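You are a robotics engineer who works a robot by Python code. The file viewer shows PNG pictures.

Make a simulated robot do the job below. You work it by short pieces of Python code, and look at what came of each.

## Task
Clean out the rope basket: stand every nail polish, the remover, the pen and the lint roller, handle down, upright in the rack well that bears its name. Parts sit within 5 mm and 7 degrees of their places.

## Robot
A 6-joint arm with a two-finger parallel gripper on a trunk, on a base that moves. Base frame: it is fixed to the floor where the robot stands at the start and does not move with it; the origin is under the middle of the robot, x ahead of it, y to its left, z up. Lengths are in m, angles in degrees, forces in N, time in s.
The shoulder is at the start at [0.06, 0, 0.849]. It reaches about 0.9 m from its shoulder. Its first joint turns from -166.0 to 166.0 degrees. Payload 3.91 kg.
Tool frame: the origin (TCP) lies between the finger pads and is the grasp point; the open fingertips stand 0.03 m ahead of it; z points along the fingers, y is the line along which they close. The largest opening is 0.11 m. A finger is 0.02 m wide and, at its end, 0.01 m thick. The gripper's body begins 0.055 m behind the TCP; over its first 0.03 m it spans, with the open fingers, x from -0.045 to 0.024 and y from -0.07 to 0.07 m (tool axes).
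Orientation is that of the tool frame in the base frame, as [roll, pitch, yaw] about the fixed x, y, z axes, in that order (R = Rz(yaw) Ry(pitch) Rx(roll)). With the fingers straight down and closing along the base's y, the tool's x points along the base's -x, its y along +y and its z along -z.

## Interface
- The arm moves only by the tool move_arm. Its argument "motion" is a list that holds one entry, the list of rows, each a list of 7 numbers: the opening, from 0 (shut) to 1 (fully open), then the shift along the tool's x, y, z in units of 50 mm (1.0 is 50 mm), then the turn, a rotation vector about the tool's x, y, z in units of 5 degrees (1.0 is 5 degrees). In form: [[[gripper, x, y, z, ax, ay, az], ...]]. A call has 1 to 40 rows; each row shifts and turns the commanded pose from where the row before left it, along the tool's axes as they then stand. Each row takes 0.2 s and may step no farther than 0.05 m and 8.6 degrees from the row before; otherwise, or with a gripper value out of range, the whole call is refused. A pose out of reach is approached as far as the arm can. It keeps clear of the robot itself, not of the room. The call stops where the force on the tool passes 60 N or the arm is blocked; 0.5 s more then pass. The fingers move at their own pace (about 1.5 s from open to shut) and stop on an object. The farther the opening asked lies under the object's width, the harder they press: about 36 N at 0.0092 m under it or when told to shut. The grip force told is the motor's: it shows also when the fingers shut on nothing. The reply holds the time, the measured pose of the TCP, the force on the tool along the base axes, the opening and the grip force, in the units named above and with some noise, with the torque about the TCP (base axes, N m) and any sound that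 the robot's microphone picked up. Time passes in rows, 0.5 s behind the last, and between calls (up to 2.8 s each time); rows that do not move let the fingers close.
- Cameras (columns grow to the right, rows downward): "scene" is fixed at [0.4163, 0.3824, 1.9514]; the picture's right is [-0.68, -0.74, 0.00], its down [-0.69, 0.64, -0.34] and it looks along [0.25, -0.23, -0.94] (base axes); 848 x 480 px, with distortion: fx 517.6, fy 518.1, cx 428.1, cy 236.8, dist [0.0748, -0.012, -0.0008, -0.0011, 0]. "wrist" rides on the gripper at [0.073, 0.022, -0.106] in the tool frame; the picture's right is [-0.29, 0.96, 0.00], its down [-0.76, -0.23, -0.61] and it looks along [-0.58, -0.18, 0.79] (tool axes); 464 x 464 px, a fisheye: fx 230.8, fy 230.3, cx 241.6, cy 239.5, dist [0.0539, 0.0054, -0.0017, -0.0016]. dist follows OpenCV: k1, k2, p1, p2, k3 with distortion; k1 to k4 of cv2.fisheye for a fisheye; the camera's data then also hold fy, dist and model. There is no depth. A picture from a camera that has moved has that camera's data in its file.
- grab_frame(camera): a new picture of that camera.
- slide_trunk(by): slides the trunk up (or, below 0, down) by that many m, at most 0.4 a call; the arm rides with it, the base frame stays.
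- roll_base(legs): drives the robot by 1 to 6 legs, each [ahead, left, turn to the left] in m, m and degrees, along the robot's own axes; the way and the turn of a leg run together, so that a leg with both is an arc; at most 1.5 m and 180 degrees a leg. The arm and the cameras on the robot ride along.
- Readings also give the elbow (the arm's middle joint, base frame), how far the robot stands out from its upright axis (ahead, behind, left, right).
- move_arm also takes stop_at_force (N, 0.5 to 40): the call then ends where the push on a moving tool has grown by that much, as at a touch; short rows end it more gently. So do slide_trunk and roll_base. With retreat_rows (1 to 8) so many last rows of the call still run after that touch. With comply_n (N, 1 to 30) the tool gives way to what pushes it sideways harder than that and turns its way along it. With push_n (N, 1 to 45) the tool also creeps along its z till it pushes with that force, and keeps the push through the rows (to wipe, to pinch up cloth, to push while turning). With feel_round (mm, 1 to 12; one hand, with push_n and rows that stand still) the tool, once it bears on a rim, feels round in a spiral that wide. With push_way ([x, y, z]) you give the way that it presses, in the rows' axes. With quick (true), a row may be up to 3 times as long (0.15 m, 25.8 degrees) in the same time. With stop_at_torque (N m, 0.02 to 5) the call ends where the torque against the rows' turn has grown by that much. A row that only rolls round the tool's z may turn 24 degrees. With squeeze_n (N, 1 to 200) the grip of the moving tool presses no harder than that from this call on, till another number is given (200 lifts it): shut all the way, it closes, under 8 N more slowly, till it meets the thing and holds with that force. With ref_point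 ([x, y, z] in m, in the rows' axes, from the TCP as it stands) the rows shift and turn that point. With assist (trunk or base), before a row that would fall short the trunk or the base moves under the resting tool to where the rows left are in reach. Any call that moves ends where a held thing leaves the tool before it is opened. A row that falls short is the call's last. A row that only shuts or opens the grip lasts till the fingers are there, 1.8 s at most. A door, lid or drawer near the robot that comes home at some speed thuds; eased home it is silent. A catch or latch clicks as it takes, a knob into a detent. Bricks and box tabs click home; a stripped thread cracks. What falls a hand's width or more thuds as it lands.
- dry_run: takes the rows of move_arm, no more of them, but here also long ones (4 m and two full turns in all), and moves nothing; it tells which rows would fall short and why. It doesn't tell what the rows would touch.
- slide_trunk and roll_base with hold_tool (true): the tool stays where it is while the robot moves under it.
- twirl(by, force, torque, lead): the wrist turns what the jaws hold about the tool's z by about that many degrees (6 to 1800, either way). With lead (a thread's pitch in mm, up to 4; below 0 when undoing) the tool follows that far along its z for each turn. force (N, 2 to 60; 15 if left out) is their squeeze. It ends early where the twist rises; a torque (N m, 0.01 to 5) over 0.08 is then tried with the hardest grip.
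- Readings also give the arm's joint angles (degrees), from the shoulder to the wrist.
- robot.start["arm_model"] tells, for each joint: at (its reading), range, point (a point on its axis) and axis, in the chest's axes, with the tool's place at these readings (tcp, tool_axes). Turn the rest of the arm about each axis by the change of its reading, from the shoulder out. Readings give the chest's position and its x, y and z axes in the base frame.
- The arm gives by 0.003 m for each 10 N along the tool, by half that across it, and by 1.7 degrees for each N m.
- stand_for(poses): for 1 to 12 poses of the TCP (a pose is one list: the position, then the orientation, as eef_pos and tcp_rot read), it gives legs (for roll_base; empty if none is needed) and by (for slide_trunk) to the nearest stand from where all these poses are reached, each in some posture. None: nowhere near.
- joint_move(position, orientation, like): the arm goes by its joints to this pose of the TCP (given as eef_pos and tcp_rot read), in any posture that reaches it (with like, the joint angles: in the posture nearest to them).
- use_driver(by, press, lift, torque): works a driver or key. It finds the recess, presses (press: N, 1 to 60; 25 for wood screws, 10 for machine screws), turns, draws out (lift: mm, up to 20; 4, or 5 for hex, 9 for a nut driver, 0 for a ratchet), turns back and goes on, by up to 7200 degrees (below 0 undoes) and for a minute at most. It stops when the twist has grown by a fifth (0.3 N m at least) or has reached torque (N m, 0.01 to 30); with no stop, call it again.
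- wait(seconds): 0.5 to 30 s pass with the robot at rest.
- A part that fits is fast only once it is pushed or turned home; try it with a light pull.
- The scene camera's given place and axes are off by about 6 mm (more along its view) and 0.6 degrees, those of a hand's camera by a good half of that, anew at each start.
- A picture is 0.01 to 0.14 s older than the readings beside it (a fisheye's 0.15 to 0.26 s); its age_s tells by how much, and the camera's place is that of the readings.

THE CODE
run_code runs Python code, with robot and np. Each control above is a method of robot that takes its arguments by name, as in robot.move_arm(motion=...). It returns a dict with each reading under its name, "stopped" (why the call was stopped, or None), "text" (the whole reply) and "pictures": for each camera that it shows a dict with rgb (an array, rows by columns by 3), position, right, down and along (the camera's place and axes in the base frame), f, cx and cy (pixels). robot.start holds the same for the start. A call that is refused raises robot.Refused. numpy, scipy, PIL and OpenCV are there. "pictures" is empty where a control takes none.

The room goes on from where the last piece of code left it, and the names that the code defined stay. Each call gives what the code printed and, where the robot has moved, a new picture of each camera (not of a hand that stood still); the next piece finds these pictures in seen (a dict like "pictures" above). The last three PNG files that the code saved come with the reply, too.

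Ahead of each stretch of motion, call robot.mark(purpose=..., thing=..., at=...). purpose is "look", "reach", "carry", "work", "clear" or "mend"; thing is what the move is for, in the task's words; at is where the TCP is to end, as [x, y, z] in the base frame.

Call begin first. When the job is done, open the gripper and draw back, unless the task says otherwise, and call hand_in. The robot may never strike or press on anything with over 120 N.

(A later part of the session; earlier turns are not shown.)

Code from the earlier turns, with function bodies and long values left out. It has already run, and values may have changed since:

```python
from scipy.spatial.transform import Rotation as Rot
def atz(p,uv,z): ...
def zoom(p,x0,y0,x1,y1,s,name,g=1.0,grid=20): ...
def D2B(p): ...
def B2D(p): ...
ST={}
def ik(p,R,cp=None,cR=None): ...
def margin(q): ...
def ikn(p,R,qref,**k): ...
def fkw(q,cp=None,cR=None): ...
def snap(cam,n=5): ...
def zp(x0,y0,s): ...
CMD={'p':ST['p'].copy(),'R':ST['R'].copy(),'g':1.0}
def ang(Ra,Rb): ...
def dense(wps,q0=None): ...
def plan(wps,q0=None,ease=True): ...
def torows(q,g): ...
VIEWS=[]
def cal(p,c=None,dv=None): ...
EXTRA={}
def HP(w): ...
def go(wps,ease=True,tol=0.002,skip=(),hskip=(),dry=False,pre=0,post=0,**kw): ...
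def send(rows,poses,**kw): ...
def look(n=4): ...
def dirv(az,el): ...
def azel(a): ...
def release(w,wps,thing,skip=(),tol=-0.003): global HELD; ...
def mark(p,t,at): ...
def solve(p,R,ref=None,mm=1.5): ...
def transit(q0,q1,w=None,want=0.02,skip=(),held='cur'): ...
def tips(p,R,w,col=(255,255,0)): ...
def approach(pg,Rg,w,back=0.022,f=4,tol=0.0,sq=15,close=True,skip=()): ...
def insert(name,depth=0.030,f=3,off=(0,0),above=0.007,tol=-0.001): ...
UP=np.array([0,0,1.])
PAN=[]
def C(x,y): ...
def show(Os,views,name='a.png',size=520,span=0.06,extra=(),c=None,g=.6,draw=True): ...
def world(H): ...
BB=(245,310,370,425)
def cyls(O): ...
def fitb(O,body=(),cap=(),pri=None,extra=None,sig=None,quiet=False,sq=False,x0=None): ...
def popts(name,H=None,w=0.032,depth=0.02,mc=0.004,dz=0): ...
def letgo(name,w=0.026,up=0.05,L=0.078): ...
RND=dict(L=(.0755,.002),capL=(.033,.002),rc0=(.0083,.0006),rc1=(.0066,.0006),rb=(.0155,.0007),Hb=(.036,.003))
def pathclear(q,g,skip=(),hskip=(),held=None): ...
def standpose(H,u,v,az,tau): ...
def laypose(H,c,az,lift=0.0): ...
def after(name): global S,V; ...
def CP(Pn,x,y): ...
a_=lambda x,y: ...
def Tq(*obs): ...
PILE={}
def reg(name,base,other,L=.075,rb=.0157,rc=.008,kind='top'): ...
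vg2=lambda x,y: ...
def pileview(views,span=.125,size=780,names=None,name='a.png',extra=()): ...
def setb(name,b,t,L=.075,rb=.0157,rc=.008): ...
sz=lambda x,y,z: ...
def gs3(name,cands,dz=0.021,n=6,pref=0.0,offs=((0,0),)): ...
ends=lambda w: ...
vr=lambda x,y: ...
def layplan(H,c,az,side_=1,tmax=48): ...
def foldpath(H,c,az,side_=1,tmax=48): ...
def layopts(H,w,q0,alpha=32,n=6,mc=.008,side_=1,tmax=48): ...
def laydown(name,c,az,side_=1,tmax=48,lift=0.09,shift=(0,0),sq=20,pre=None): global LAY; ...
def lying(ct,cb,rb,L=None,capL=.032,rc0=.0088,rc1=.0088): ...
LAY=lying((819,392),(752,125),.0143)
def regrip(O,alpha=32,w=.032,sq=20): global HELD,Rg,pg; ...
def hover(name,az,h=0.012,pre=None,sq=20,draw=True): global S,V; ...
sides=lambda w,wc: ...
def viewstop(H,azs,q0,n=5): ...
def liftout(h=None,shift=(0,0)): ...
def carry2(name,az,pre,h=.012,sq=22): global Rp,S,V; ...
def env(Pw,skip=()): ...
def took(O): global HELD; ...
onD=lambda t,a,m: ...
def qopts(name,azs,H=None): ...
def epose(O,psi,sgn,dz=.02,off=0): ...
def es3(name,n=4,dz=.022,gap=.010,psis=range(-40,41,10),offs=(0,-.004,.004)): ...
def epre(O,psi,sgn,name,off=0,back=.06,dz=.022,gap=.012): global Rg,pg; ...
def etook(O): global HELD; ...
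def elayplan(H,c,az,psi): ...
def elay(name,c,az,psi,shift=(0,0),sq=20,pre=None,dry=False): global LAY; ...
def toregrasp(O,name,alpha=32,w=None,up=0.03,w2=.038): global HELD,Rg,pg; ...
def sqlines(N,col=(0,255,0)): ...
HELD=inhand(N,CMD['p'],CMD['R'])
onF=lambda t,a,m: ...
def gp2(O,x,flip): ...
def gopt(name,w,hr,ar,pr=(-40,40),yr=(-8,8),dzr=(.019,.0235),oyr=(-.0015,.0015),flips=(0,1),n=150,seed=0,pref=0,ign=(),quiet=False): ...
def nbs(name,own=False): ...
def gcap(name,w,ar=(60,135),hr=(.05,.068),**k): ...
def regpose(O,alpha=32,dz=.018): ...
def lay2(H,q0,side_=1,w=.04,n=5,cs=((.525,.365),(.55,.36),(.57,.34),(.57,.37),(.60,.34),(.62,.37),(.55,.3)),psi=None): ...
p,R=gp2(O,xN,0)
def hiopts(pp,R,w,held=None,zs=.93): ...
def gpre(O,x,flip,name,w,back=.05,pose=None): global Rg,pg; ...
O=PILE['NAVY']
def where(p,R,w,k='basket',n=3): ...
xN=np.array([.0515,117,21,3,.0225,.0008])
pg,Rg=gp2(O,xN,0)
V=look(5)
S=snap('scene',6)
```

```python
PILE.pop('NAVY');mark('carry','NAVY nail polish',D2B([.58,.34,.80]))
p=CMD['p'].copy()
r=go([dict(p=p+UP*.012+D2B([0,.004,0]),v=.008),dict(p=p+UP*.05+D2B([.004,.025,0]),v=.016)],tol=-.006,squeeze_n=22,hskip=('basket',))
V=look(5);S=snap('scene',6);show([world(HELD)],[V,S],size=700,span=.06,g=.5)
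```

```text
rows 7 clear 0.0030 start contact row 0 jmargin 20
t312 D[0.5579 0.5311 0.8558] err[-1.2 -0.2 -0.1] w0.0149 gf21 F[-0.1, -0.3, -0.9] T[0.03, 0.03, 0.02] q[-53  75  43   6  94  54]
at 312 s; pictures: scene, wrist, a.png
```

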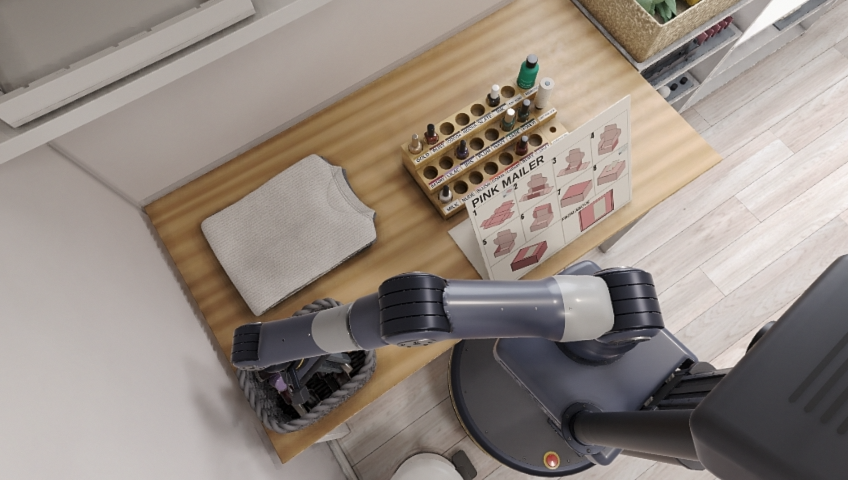

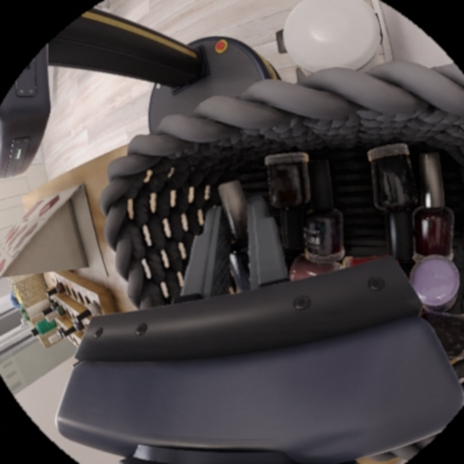

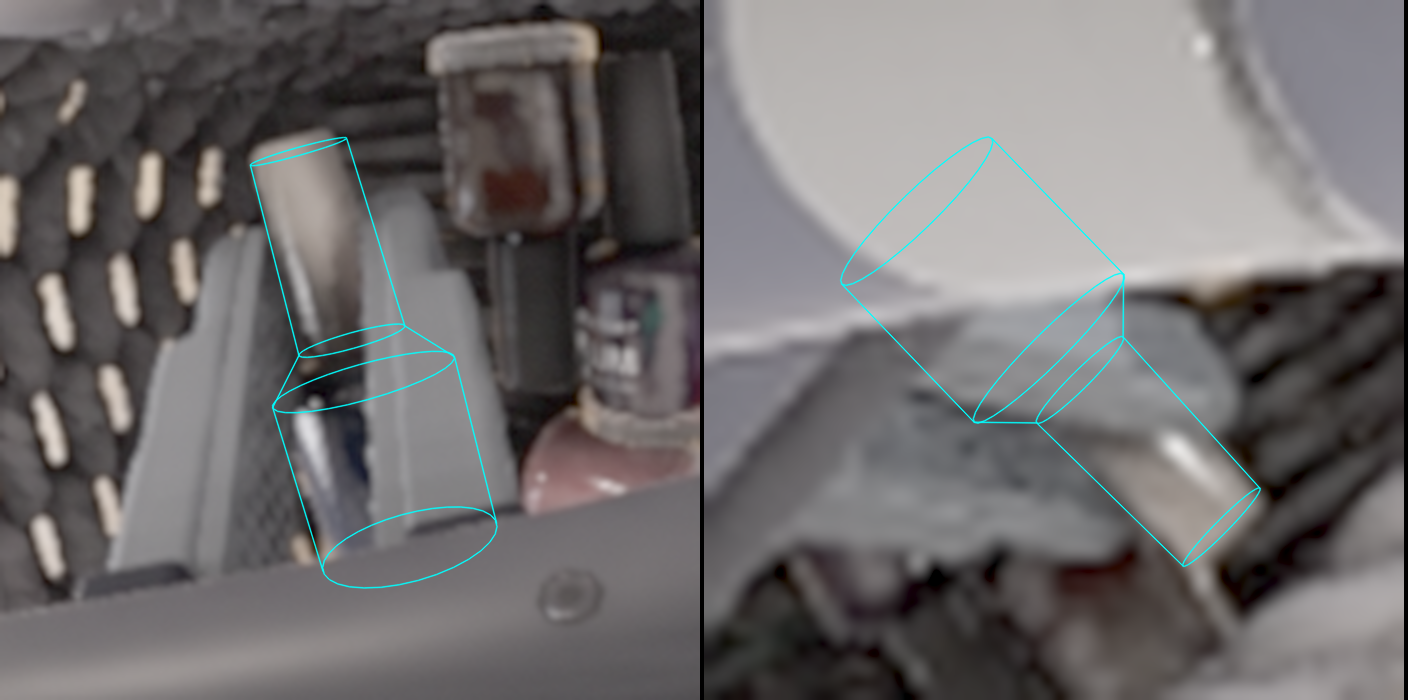

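```python
r=laydown('NAVY nail polish',(.57,.34),156,side_=-1,sq=22,pre=[dict(p=D2B([.56,.525,.94]),v=.03,b=2)])
V=look(5);S=snap('scene',6);show([world(HELD)],[V,S],size=600,span=.06)
```

```text
rows 14 clear 0.0148 basket held row 1 jmargin 16
t315 D[0.5811 0.334  0.8182] err[-0.9 -0.5 -0.3] w0.0150 gf21 F[-0.3, 0.3, -1.0] T[0.0, 0.01, -0.01] q[-26  57  97  32  47  32]
  rows 7 clear 0.0055 desk finger row 7 jmargin 55
t317 D[0.5835 0.3347 0.801 ] err[  1.9  -0.  -17.4] w0.0150 gf21 F[-0.1, 0.8, -0.5] T[0.0, -0.01, 0.0] q[-26  59  96  33  45  30] STOP: stopped in row 7: the force on the tool changed by as much as was asked; the commanded pose now lies on the row's line, as far along as the tool got
  above plan by 0.0005
at 317 s; pictures: scene, wrist, a.png
```

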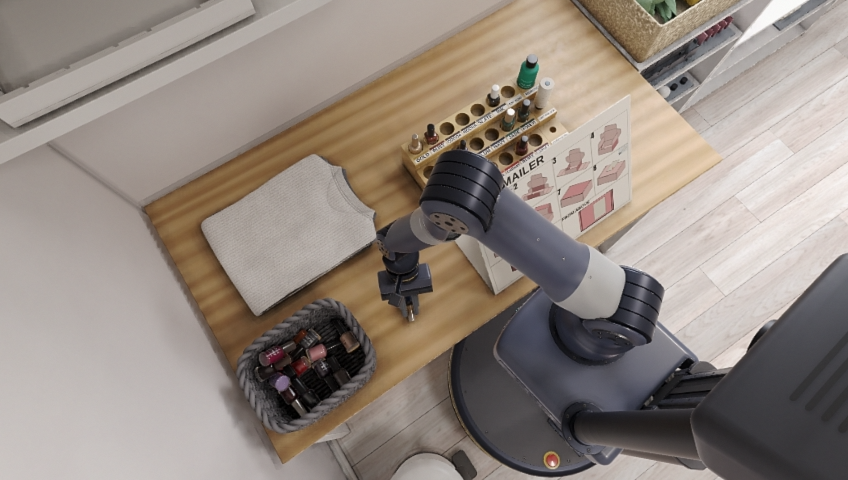

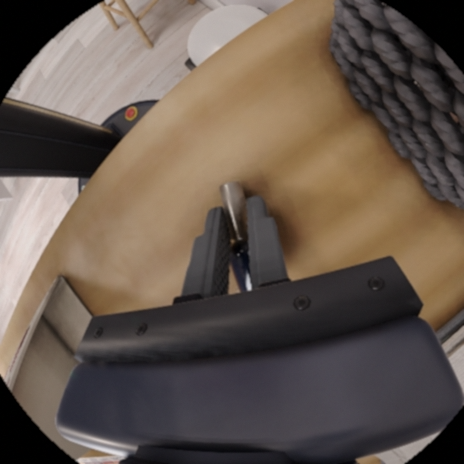

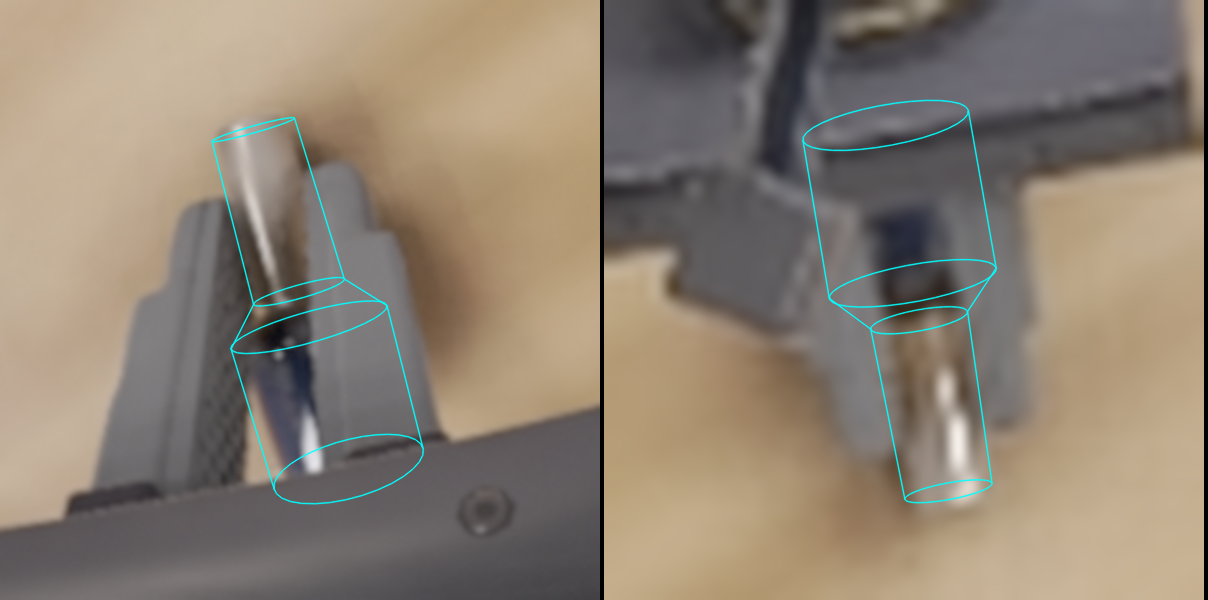

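```python
def toregrasp(O,name,alpha=32,w=None,up=0.03,w2=.036,joints=None):
    global pg,Rg,HELD
    HELD=None;pg,Rg=regpose(O,alpha);mark('reach',name,pg);EXTRA['lying']=cyls(O)
    pre=[dict(p=CMD['p']+UP*up-CMD['R'][:,2]*.01,v=.02,g=w/.11 if w else max(CMD['g'],.36))]
    try:
        q0=dense(pre)[0][-1];pp=pg-Rg[:,2]*.03+UP*.018;q1=solve(pp,Rg,q0)
        if joints is None: joints=ang(CMD['R'],Rg)>125
        if not joints:
            try:
                wl=[dict(p=(CMD['p']+pp)/2+UP*(up+.005),R=Rot.from_matrix([CMD['R'],Rg]).mean().as_matrix(),b=4,wv=8.2,g=w2/.11),dict(p=pp,R=Rg,wv=8.2)]
                qq,_=plan(pre+wl)
                joints=min(margin(x) for x in qq)<3 or np.abs(np.diff(qq,axis=0)).max()>14 or qq[:,4].min()<10
            except ValueError: joints=True
        if joints: print('  by joints');wl=transit(q0,q1,w=max(w or 0,.04),want=.015);wl[0]['g']=w2/.11
        if w is not None: return release(w,pre+wl,name)
        return go(pre+wl)
    finally: EXTRA.clear()
r=toregrasp(LAY,'NAVY nail polish',w=.03)
V=look(5);S=snap('scene',6);show([LAY],[V,S],size=700,span=.06)
```

```text
by joints
Traceback (most recent call last):
  File "code167", line 18, in <module>
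    r=toregrasp(LAY,'NAVY nail polish',w=.03)
  File "code167", line 15, in toregrasp
    if w is not None: return release(w,pre+wl,name)
                             ~~~~~~~^^^^^^^^^^^^^^^
  File "code32", line 11, in release
    robot.mark(purpose='clear',thing=thing,at=[float(x) for x in wps[-1]['p']])
                                                                 ~~~~~~~^^^^^
KeyError: 'p'
at 317 s; pictures: none, as the robot has not moved
```

```python
def release(w,wps,thing,skip=(),tol=-0.003):
    global HELD
    HELD=None;g=w/0.11;CMD['g']=g
    q,gg=plan(wps);c=pathclear(q,gg,skip);print('  rows',len(q),'clear %.4f %s %s row %d'%c)
    if c[0]<tol: raise ValueError('collision')
    robot.mark(purpose='clear',thing=thing,at=[float(x) for x in fkw(q[-1])[0]])
    rows,poses=torows(q,gg)
    return send([[g,0,0,0,0,0,0]]+rows,[(CMD['p'],CMD['R'])]+poses)
r=toregrasp(LAY,'NAVY nail polish',w=.03)
V=look(5);S=snap('scene',6);show([LAY],[V,S],size=700,span=.06)
```

```text
by joints
  rows 27 clear 0.0224 basket body row 22
t323 D[0.5304 0.3587 0.8219] err[-1.2  2.   0.2] w0.0352 gf0 F[0.1, -0.3, 0.0] T[-0.03, 0.0, -0.03] q[-74  66 102 -67  62 -13]
at 323 s; pictures: scene, wrist, a.png
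```

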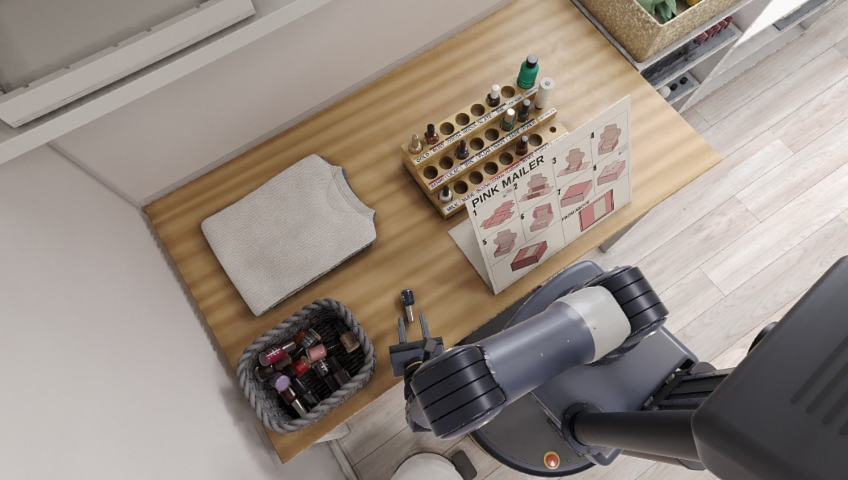

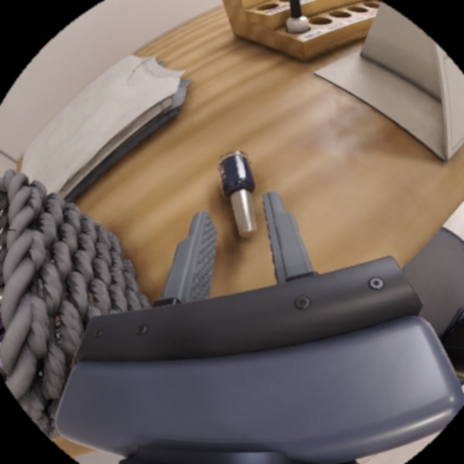

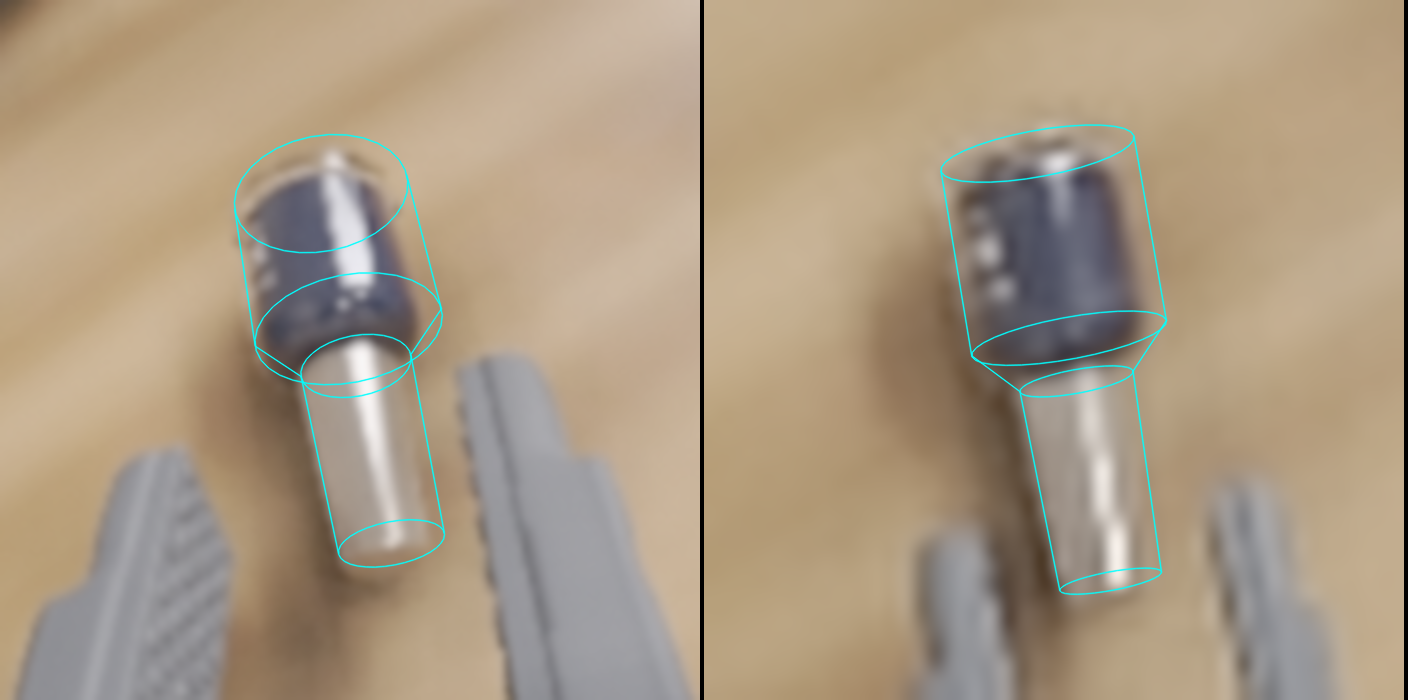

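```python
O=fitb(LAY,body=[(236,230),(256,345),(265,175),(335,148),(390,185),(422,320),(935,185),(960,340),(1120,140),(1150,310),(1030,135)],cap=[(300,400),(338,555),(385,575),(428,540),(405,380),(1020,400),(1062,585),(1110,598),(1148,565),(1125,390)],pri=RND,extra=onD)
r=regrip(O,w=.03);print(HELD['b'],HELD['a']);o=popts('NAVY',w=.024);qopts('NAVY',[-90,-70,-50,-40,40,60,80,100])
```

```text
top [0.5515 0.3496 0.7767] base [0.6193 0.3202 0.7761] +- [0.7 0.4 0.7] az/el [157.   0.] {'L': np.float64(73.9), 'capL': np.float64(33.3), 'rc0': np.float64(8.9), 'rc1': np.float64(6.9), 'rb': np.float64(15.0), 'Hb': np.float64(36.0)} res [-0.1 -0.6 -1.8  0.5 -0.5 -1.4  0.7  1.1  1.2  0.7 -0.   0.2  0.6  0.1 -0.3  0.4  0.2 -0.7 -0.4  0.8  0.4]
  rows 7 clear 0.0038 desk finger row 7 jmargin 47
t326 D[0.5533 0.3491 0.7872] err[-0.6  0.7 -0.7] w0.0301 gf0 F[0.1, 0.3, 0.7] T[-0.02, -0.03, 0.0] q[-70  71 100 -72  60 -10]
t327 D[0.5534 0.3486 0.788 ] err[-0.4 -0.   0.3] w0.0147 gf21 F[-0.3, 0.0, 0.2] T[0.02, 0.03, 0.0] q[-70  71 100 -72  60 -10] mean force: [0.09, 0.15, -0.14]
[0.0286 0.     0.0666] [-0.5312  0.     -0.8473]
NAVY -180:6(JADE-finger)/v46 -170:7(INK-body)/v38 -160:8(JADE-finger)/v32 -150:8(JADE-finger)/v27 -140:8(rack-finger)/v23 -130:6(rack-finger)/v21 -120:5(rack-finger)/v16 -80:4(rack-finger)/v-3 -70:5(rack-finger)/v-7 -60:5(rack-finger)/v-19 -50:6(rack-finger)/v-32 -40:7(rack-finger)/v-27 -30:8(JADE-finger)/v-9 70:4(JADE-finger)/v45 80:4(rack-finger)/v52
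-90 [ 10.  57.  80. -43.  51. 118.] m54 0.0017 rack finger 0.0316 JADE finger
-70 [ 11.  53.  89. -54.  37. 111.] m61 0.0035 rack finger 0.0256 JADE finger
-50 [ 14.  51.  96. -69.  23. 106.] m56 0.0048 rack finger 0.0207 JADE finger
-40 [ 17.  50.  99. -78.  16. 105.] m53 0.0060 rack finger 0.0189 JADE finger
40 [  36.   53.   89.   54.   38. -112.] m60 0.0009 JADE finger 0.0135 card cam
60 [  37.   57.   80.   43.   51. -119.] m53 0.0017 JADE finger 0.0239 JADE finger
80 [  36.   61.   70.   34.   64. -128.] m44 0.0023 rack finger 0.0294 JADE finger
100 [  34.   66.   60.   26.   76. -138.] m34 -0.0092 roller cam 0.0293 JADE finger
at 327 s; pictures: scene, wrist
```

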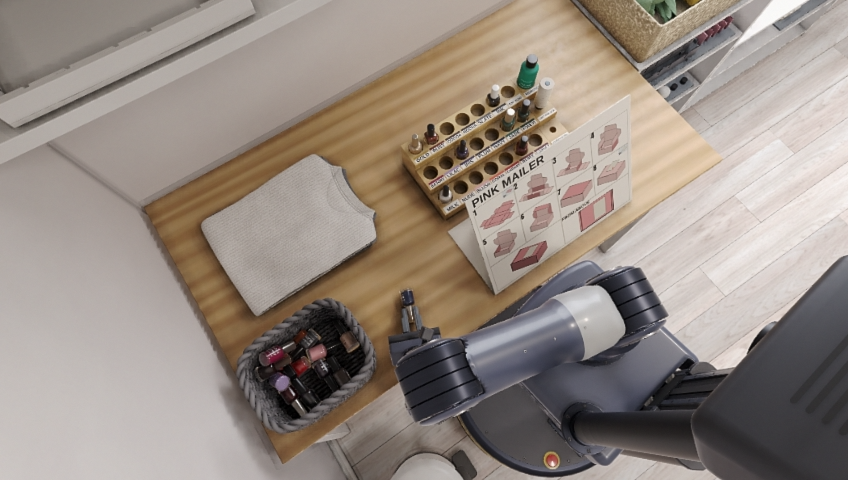

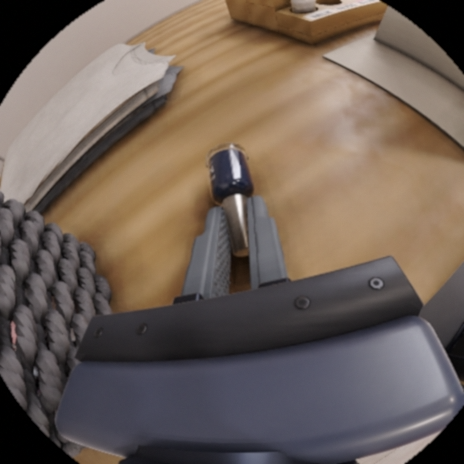

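```python
r=hover('NAVY',-150)
```

```text
transit short by -0.006357561653789104
  rows 42 clear 0.0106 rack held row 41 jmargin 22
t337 D[ 0.8261 -0.062   0.9029] err[-0.7  1.1 -1.3] w0.0147 gf21 F[-0.1, 0.7, -1.1] T[-0.03, -0.01, 0.01] q[ 16  66  53 -18  88 148]
  localize 2 wells, shift [-0.  -0.3  1.9] [-0.04 -0.02 -0.05] rms 0.05
at 337 s; pictures: scene, wrist, a.png
```

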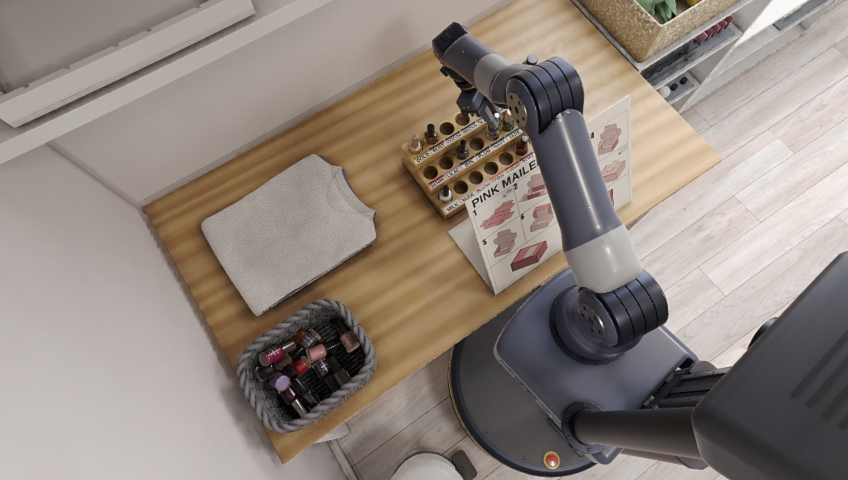

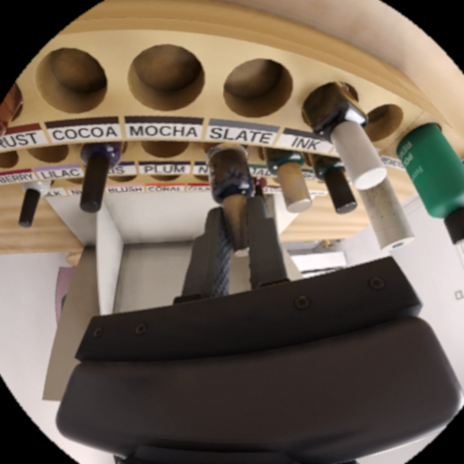

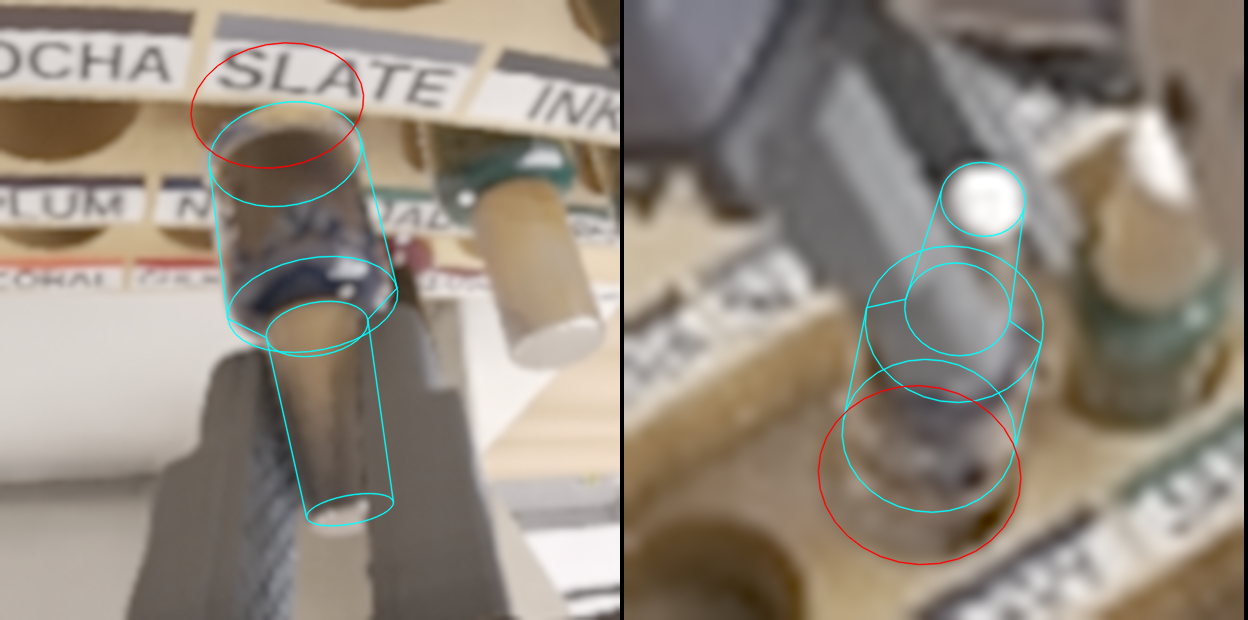

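```python
d=insert('NAVY',tol=-.004);after('NAVY');SB=S;PB=[PAN[0]]
show([dict(PILE['PLUM'],b=D2B([.596,.509,.785]),a=dirv(-166,0))],[VIEWS[52],VIEWS[-6]],size=500,span=.035,draw=False,name='b.png',g=.45);PAN=PB
```

```text
rows 11 clear 0.0066 rack finger row 11 jmargin 23
t339 D[ 0.8266 -0.0626  0.8725] err[  0.    0.4 -33.2] w0.0147 gf21 F[-0.7, -0.2, -0.3] T[0.0, 0.04, 0.0] q[ 15  69  52 -19  86 149] STOP: stopped in row 9: the force on the tool changed by as much as was asked; the commanded pose now lies on the row's line, as far along as the tool got
  base rel. well [-0.0006  0.0002 -0.0197]
at 339 s; pictures: scene, wrist, a.png, b.png
```

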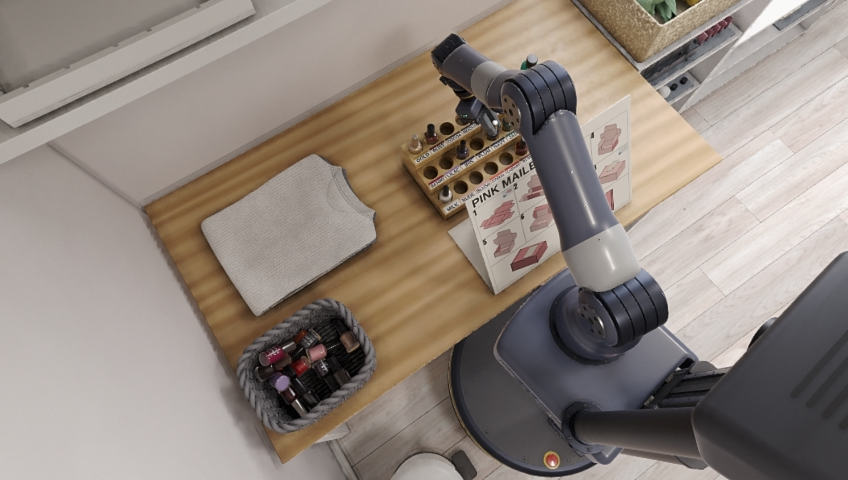

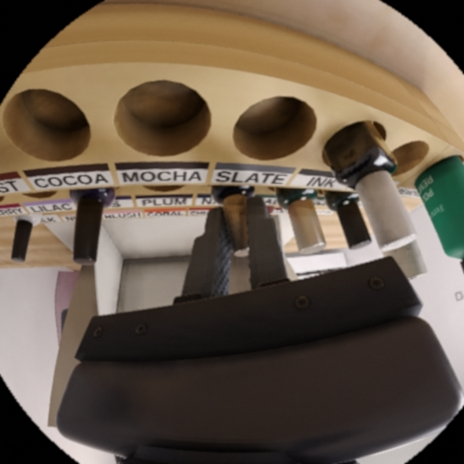

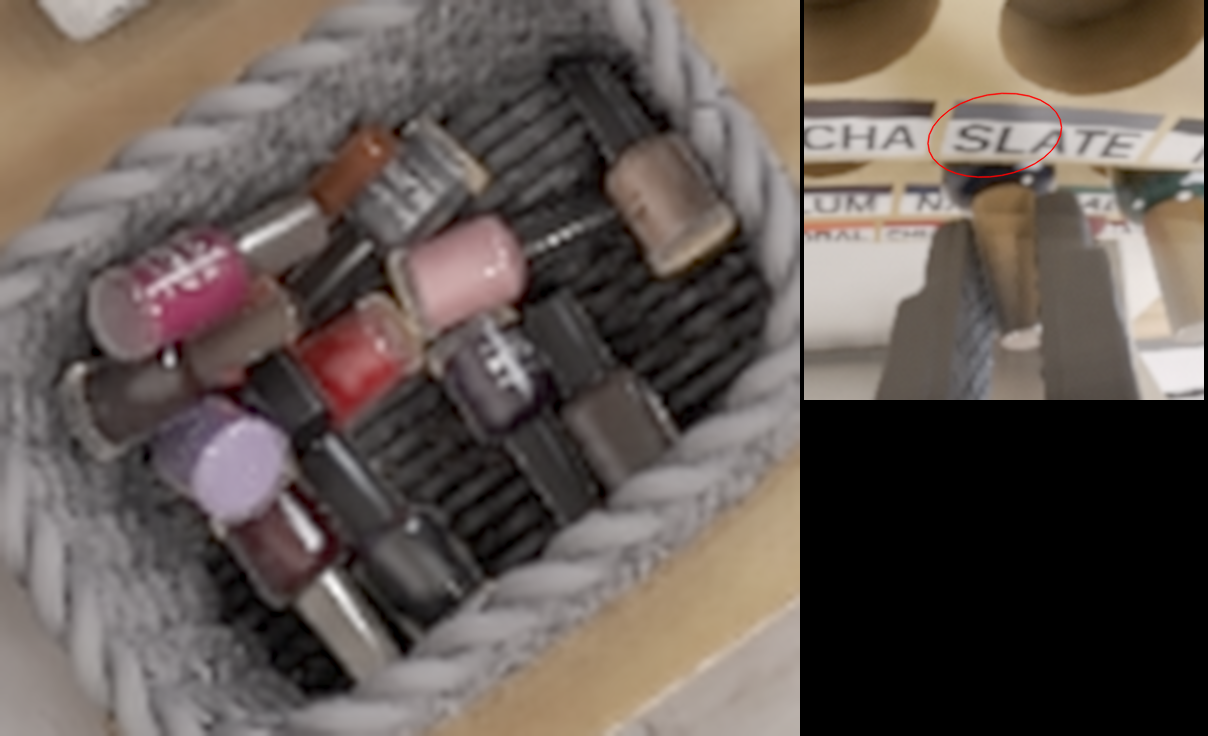

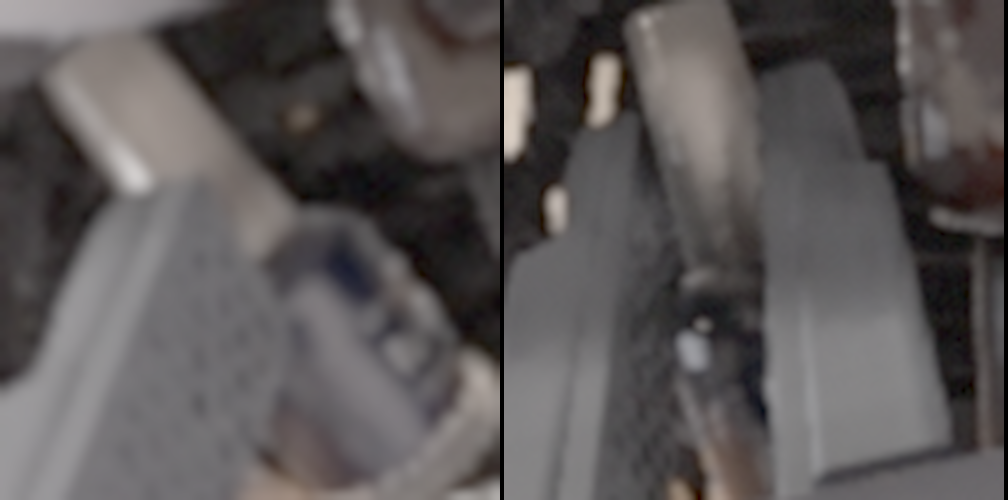

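```python
setb('NUDE',sz(700,252,.783),sz(578,68,.783),L=.076,rb=.0152);print(B2D(PILE['NUDE']['b']),azel(PILE['NUDE']['a']))
O=PILE['BERRY'];p,R=epose(O,8,1,.0235,-.011)
for pp in(p,p-R[:,2]*.05,p-R[:,2]*.05+UP*.04,p+UP*.09): print(B2D(pp),[np.round(q) for q in ik(pp,R)])
letgo('NAVY',w=.023,L=.074)
r=gpre(O,None,None,'BERRY nail polish',.086,back=.05,pose=(p,R))
V=look(5);S=snap('scene',6);show([O],[V,S],size=800,span=.07,extra=tips(pg,Rg,.085),g=.5)
```

```text
Traceback (most recent call last):
  File "code172", line 1, in <module>
    setb('NUDE',sz(700,252,.783),sz(578,68,.783),L=.076,rb=.0152);print(B2D(PILE['NUDE']['b']),azel(PILE['NUDE']['a']))
                ~~^^^^^^^^^^^^^^
  File "code91", line 4, in <lambda>
    sz=lambda x,y,z:atz(cal(SB),b_(x,y)[1],z)
                                ~~^^^^^
TypeError: 'numpy.ndarray' object is not callable
at 339 s; pictures: none, as the robot has not moved
```

```python
def sz(x,y,z): return atz(cal(SB),np.array(zp(BB[0],BB[1],6.4)(x,y)),z)
setb('NUDE',sz(700,252,.783),sz(578,68,.783),L=.076,rb=.0152);print(B2D(PILE['NUDE']['b']),azel(PILE['NUDE']['a']))
O=PILE['BERRY'];p,R=epose(O,8,1,.0235,-.011)
for pp in(p,p-R[:,2]*.05,p-R[:,2]*.05+UP*.04,p+UP*.09): print(B2D(pp),[np.round(q) for q in ik(pp,R)])
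letgo('NAVY',w=.023,L=.074)
r=gpre(O,None,None,'BERRY nail polish',.086,back=.05,pose=(p,R))
V=look(5);S=snap('scene',6);show([O],[V,S],size=800,span=.07,extra=tips(pg,Rg,.085),g=.5)
```

```text
[0.5708 0.4886 0.783 ] (np.float64(1.547615498068119), np.float64(0.0))
[0.634  0.6036 0.851 ] [array([-47.,  62.,  78.,  75.,  17., 164.]), array([ -47.,   62.,   78., -105.,  -17.,  -16.])]
[0.629  0.5727 0.8899] [array([-45.,  54.,  85.,  75.,  18., 164.]), array([ -45.,   54.,   85., -105.,  -18.,  -16.])]
[0.629  0.5727 0.9299] [array([-45.,  49.,  86.,  62.,  19., 177.]), array([ -45.,   49.,   86., -118.,  -19.,   -3.])]
[0.634  0.6036 0.941 ] [array([ -47.,   51.,   79.,   50.,   21., -169.]), array([ -47.,   51.,   79., -130.,  -21.,   11.])]
  rows 5 clear 0.0095 JADE finger row 1
t341 D[ 0.8395 -0.0561  0.9441] err[ 1.3 -0.4  0.5] w0.0226 gf0 F[0.0, 0.3, -0.3] T[0.01, -0.01, 0.02] q[ 15  64  49 -19  94 147]
  via [0.629  0.5727 0.93  ] (0.01521270393643696, 'basket', 'finger')
  rows 42 clear -0.0014 basket finger row 39 jmargin 22
Traceback (most recent call last):
  File "code173", line 6, in <module>
    r=gpre(O,None,None,'BERRY nail polish',.086,back=.05,pose=(p,R))
  File "code161", line 17, in gpre
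    return toP(hi,Rg,g=w/.11,post=[dict(p=pp,v=.025)])
  File "code49", line 30, in toP
    return go(list(pre)+w+list(post),**kw)
  File "code16", line 83, in go
    if c[0]<tol: raise ValueError('collision')
                 ^^^^^^^^^^^^^^^^^^^^^^^^^^^^^
ValueError: collision
at 341 s; pictures: scene, wrist
```

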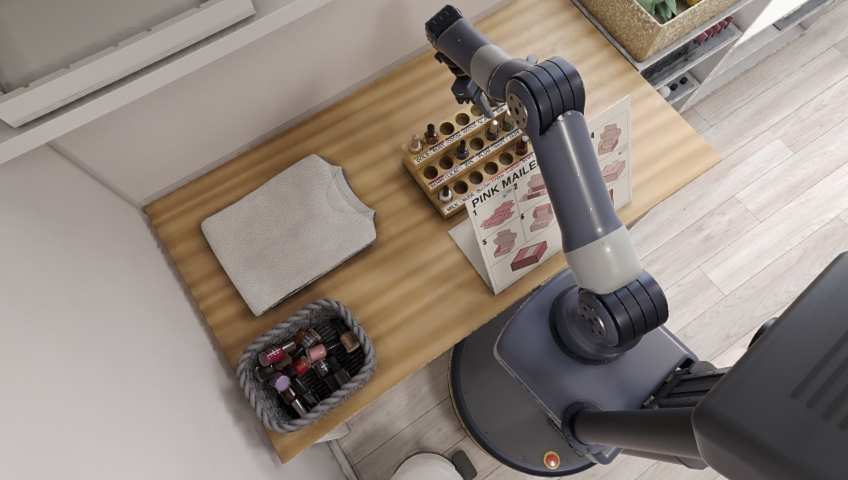

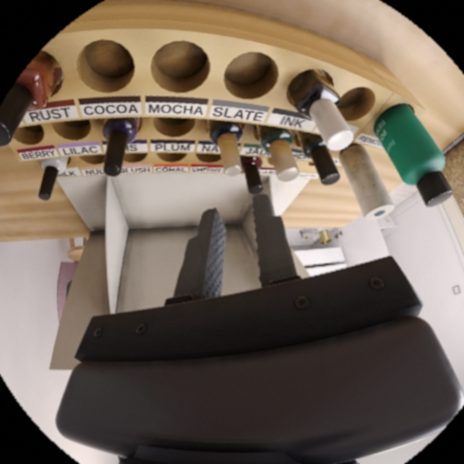

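```python
pg,Rg=epose(O,8,1,.0235,-.011);pp=pg-Rg[:,2]*.05;hi=pg-Rg[:,2]*.115+D2B([-.012,0,0])
qh=solve(hi,Rg);print(np.round(qh),B2D(hi));nbs('')
q0=ikn(CMD['p'],CMD['R'],ST['q']);wl=transit(q0,qh,w=.086);wl[-1]['g']=.086/.11;wl[-1]['b']=2;wl+=[dict(p=pp,R=Rg,v=.025)]
qq,gg=go(wl,dry=True);print(np.round(qq[::3]))
EXTRA.clear()
```

```text
[-44.  44.  95.  71.  19. 166.] [0.6106 0.5324 0.9406]
  rows 21 clear 0.0147 basket finger row 21 jmargin 7
[[ 14.  63.  49. -17.  93. 147.]
 [  5.  57.  57.  -4.  84. 150.]
 [ -4.  50.  65.  10.  73. 153.]
 [-13.  43.  74.  24.  63. 156.]
 [-24.  37.  83.  41.  49. 160.]
 [-38.  41.  91.  62.  29. 164.]
 [-45.  51.  89.  74.  18. 164.]]
at 341 s; pictures: none, as the robot has not moved
```

```python
mark('reach','BERRY nail polish',pg);r=go(wl)
V=look(5);S=snap('scene',6);show([O],[V,S],size=800,span=.07,extra=tips(pg,Rg,.085),g=.5)
```

```text
rows 21 clear 0.0147 basket finger row 21 jmargin 7
t346 D[0.6292 0.5732 0.89  ] err[0.2 0.5 0.1] w0.0857 gf0 F[0.6, 0.5, 0.6] T[-0.01, 0.01, 0.01] q[-45  54  86  75  17 163]
at 346 s; pictures: scene, wrist, a.png
```

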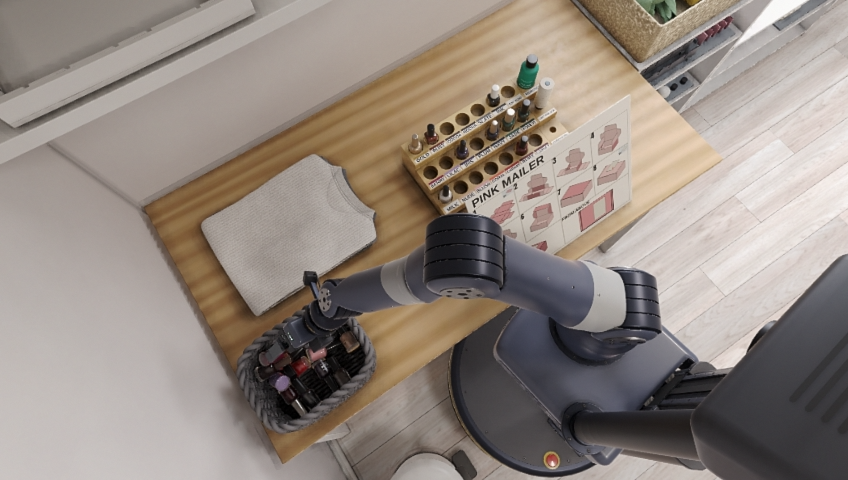

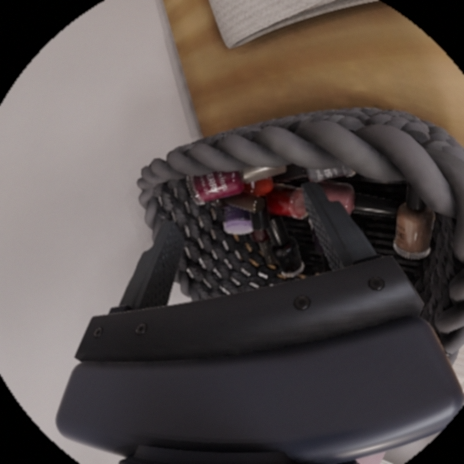

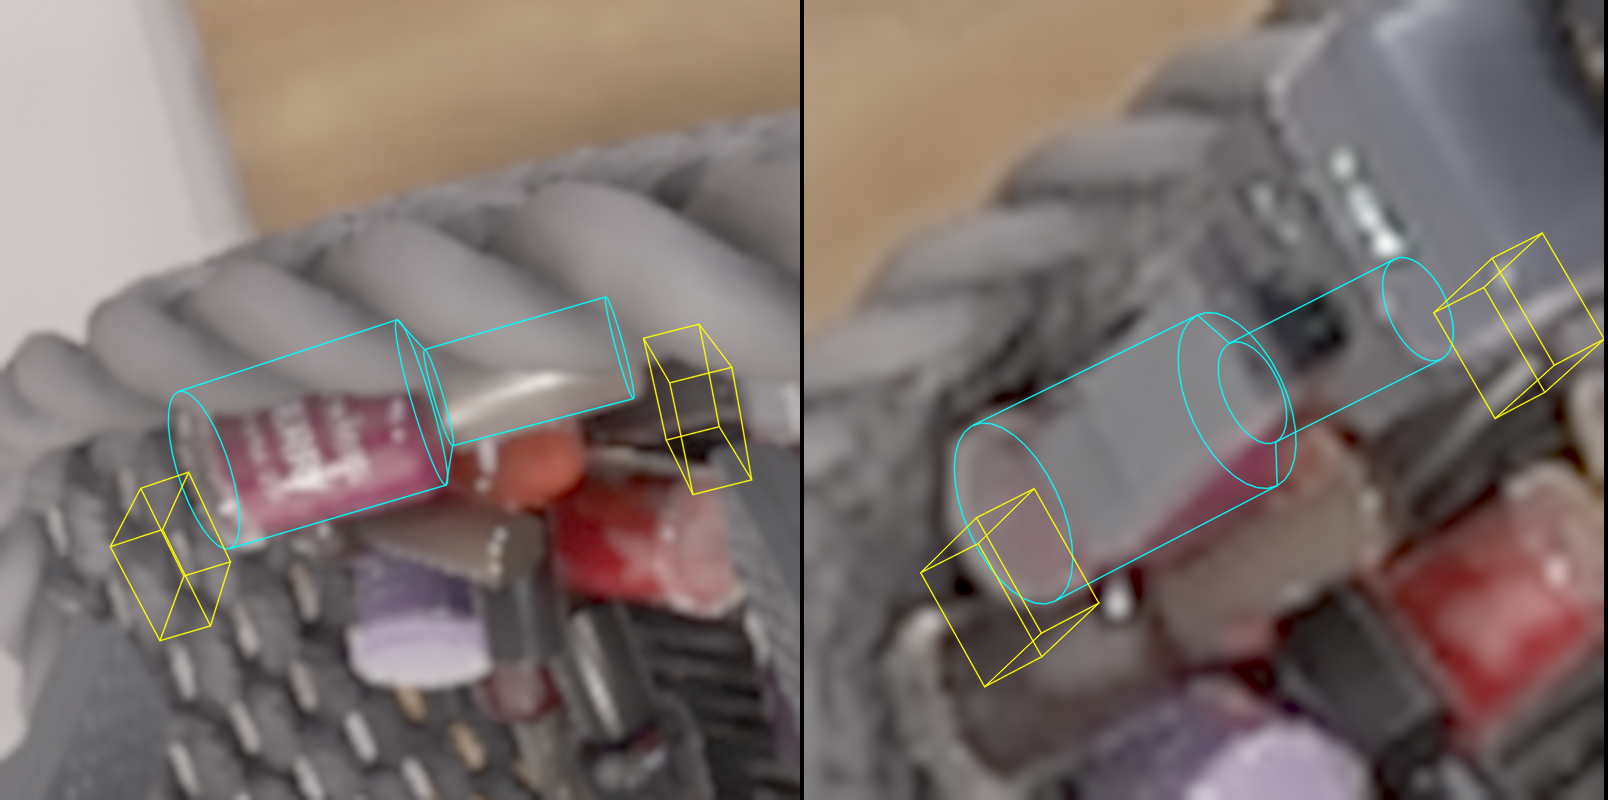

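```python
pg,Rg=epose(O,8,1,.023,-.0095)
r=approach(pg,Rg,.085,tol=-.002,sq=20)
print(etook(O),HELD['b'])
V=look(5);S=snap('scene',6);show([world(HELD)],[V,S],size=700,span=.06,extra=tips(CMD['p'],CMD['R'],ST['w']))
```

```text
rows 9 clear 0.0052 basket body row 9 jmargin 8
t349 D[0.6348 0.5977 0.8589] err[  9.2  23.7 -31.1] w0.0857 gf0 F[0.8, -0.6, -0.3] T[0.01, 0.03, -0.01] q[-46  60  80  76  17 163] STOP: stopped in row 8: the force on the tool changed by as much as was asked; the commanded pose now lies on the row's line, as far along as the tool got
  left to go 0.0102
False [ 0.0091 -0.0377  0.0333]
at 349 s; pictures: scene, wrist, a.png
```

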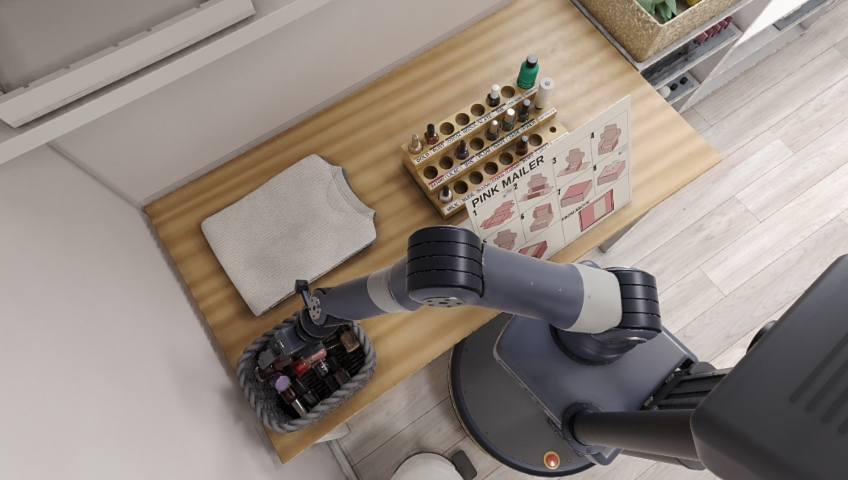

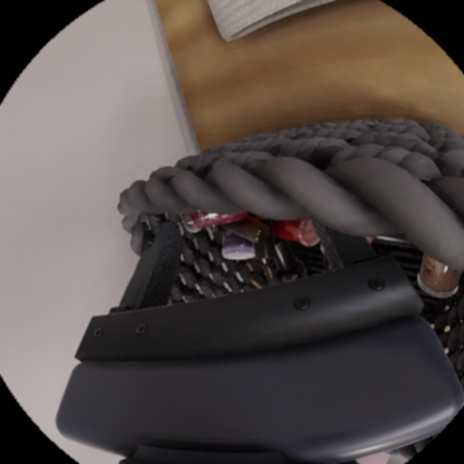

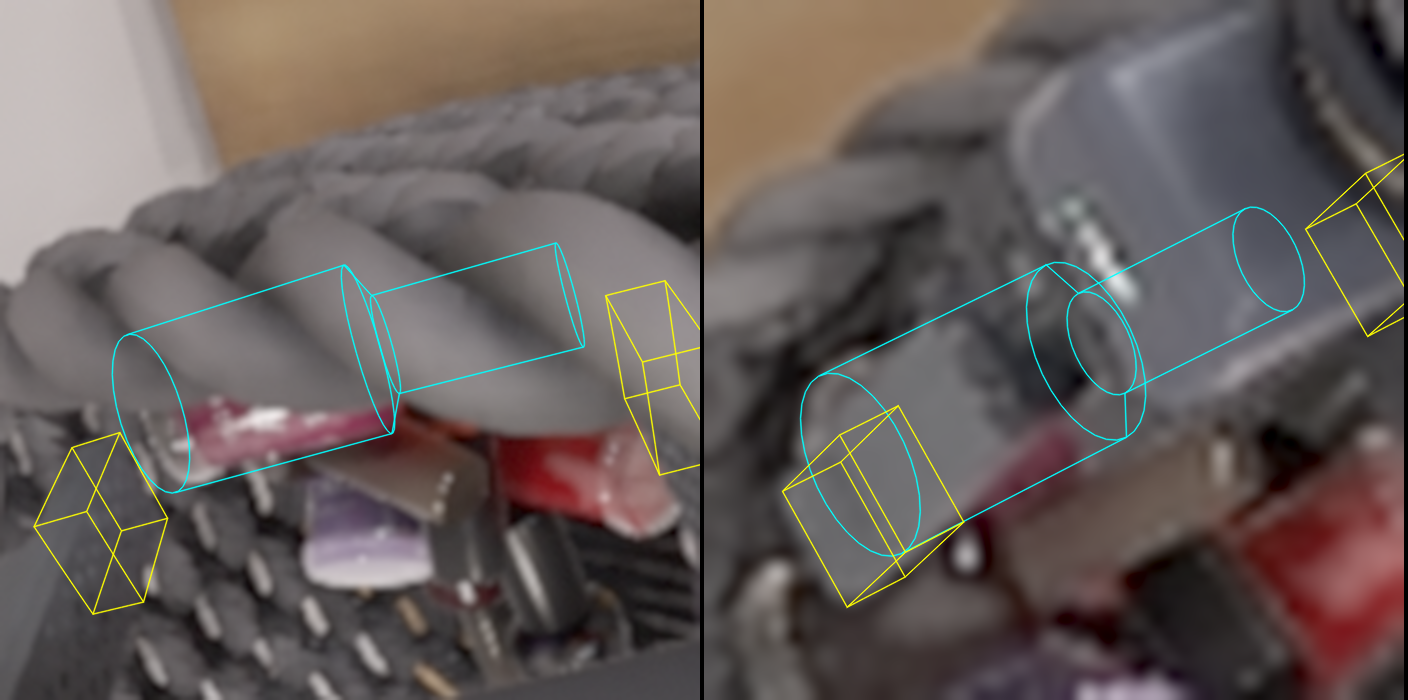

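```python
HELD=None
def near(p,R,w,name='',lim=.012):
    nbs(name);Pn,lab=HP(w);X=Pn[:,:3]@R.T+p
    for k,dd in env(X,()).items():
        dd=dd-Pn[:,3];i=dd.argmin()
        if dd[i]<lim: print('  ',k,'%.4f'%dd[i],lab[i],np.round(Pn[i],3),B2D(X[i]))
    EXTRA.clear()
near(CMD['p'],CMD['R'],.0857,lim=.02);print(ST['r']['text'][-300:])
V2=snap('wrist',6);zoom(V2,110,130,460,330,4,'a.png',.5,0)
```

```text
basket 0.0066 body [ 0.016  0.047 -0.063  0.008] [0.6467 0.5213 0.8804]
   n_BERRY 0.0051 finger [0.005 0.048 0.025 0.005] [0.6447 0.5755 0.8103]
   n_BLUSH 0.0128 finger [-0.005  0.048  0.025  0.005] [0.6348 0.5758 0.8092]
   n_CHERRY 0.0187 finger [-0.005  0.048  0.025  0.005] [0.6348 0.5758 0.8092]
   n_SLATE 0.0084 finger [0.005 0.048 0.025 0.005] [0.6447 0.5755 0.8103]
   n_pen 0.0007 finger [0.005 0.048 0.025 0.005] [0.6447 0.5755 0.8103]
517, 0.296, 0.542, 0.296]
chest position: [0.2714, 0.0218, 1.0896]
chest axes: [[1.0, -0.0013, -0.0007], [0.0013, 1.0, -0.0015], [0.0007, 0.0015, 1.0]]
stopped in row 8: the force on the tool changed by as much as was asked; the commanded pose now lies on the row's line, as far along as the tool got
at 349 s; pictures: a.png
```

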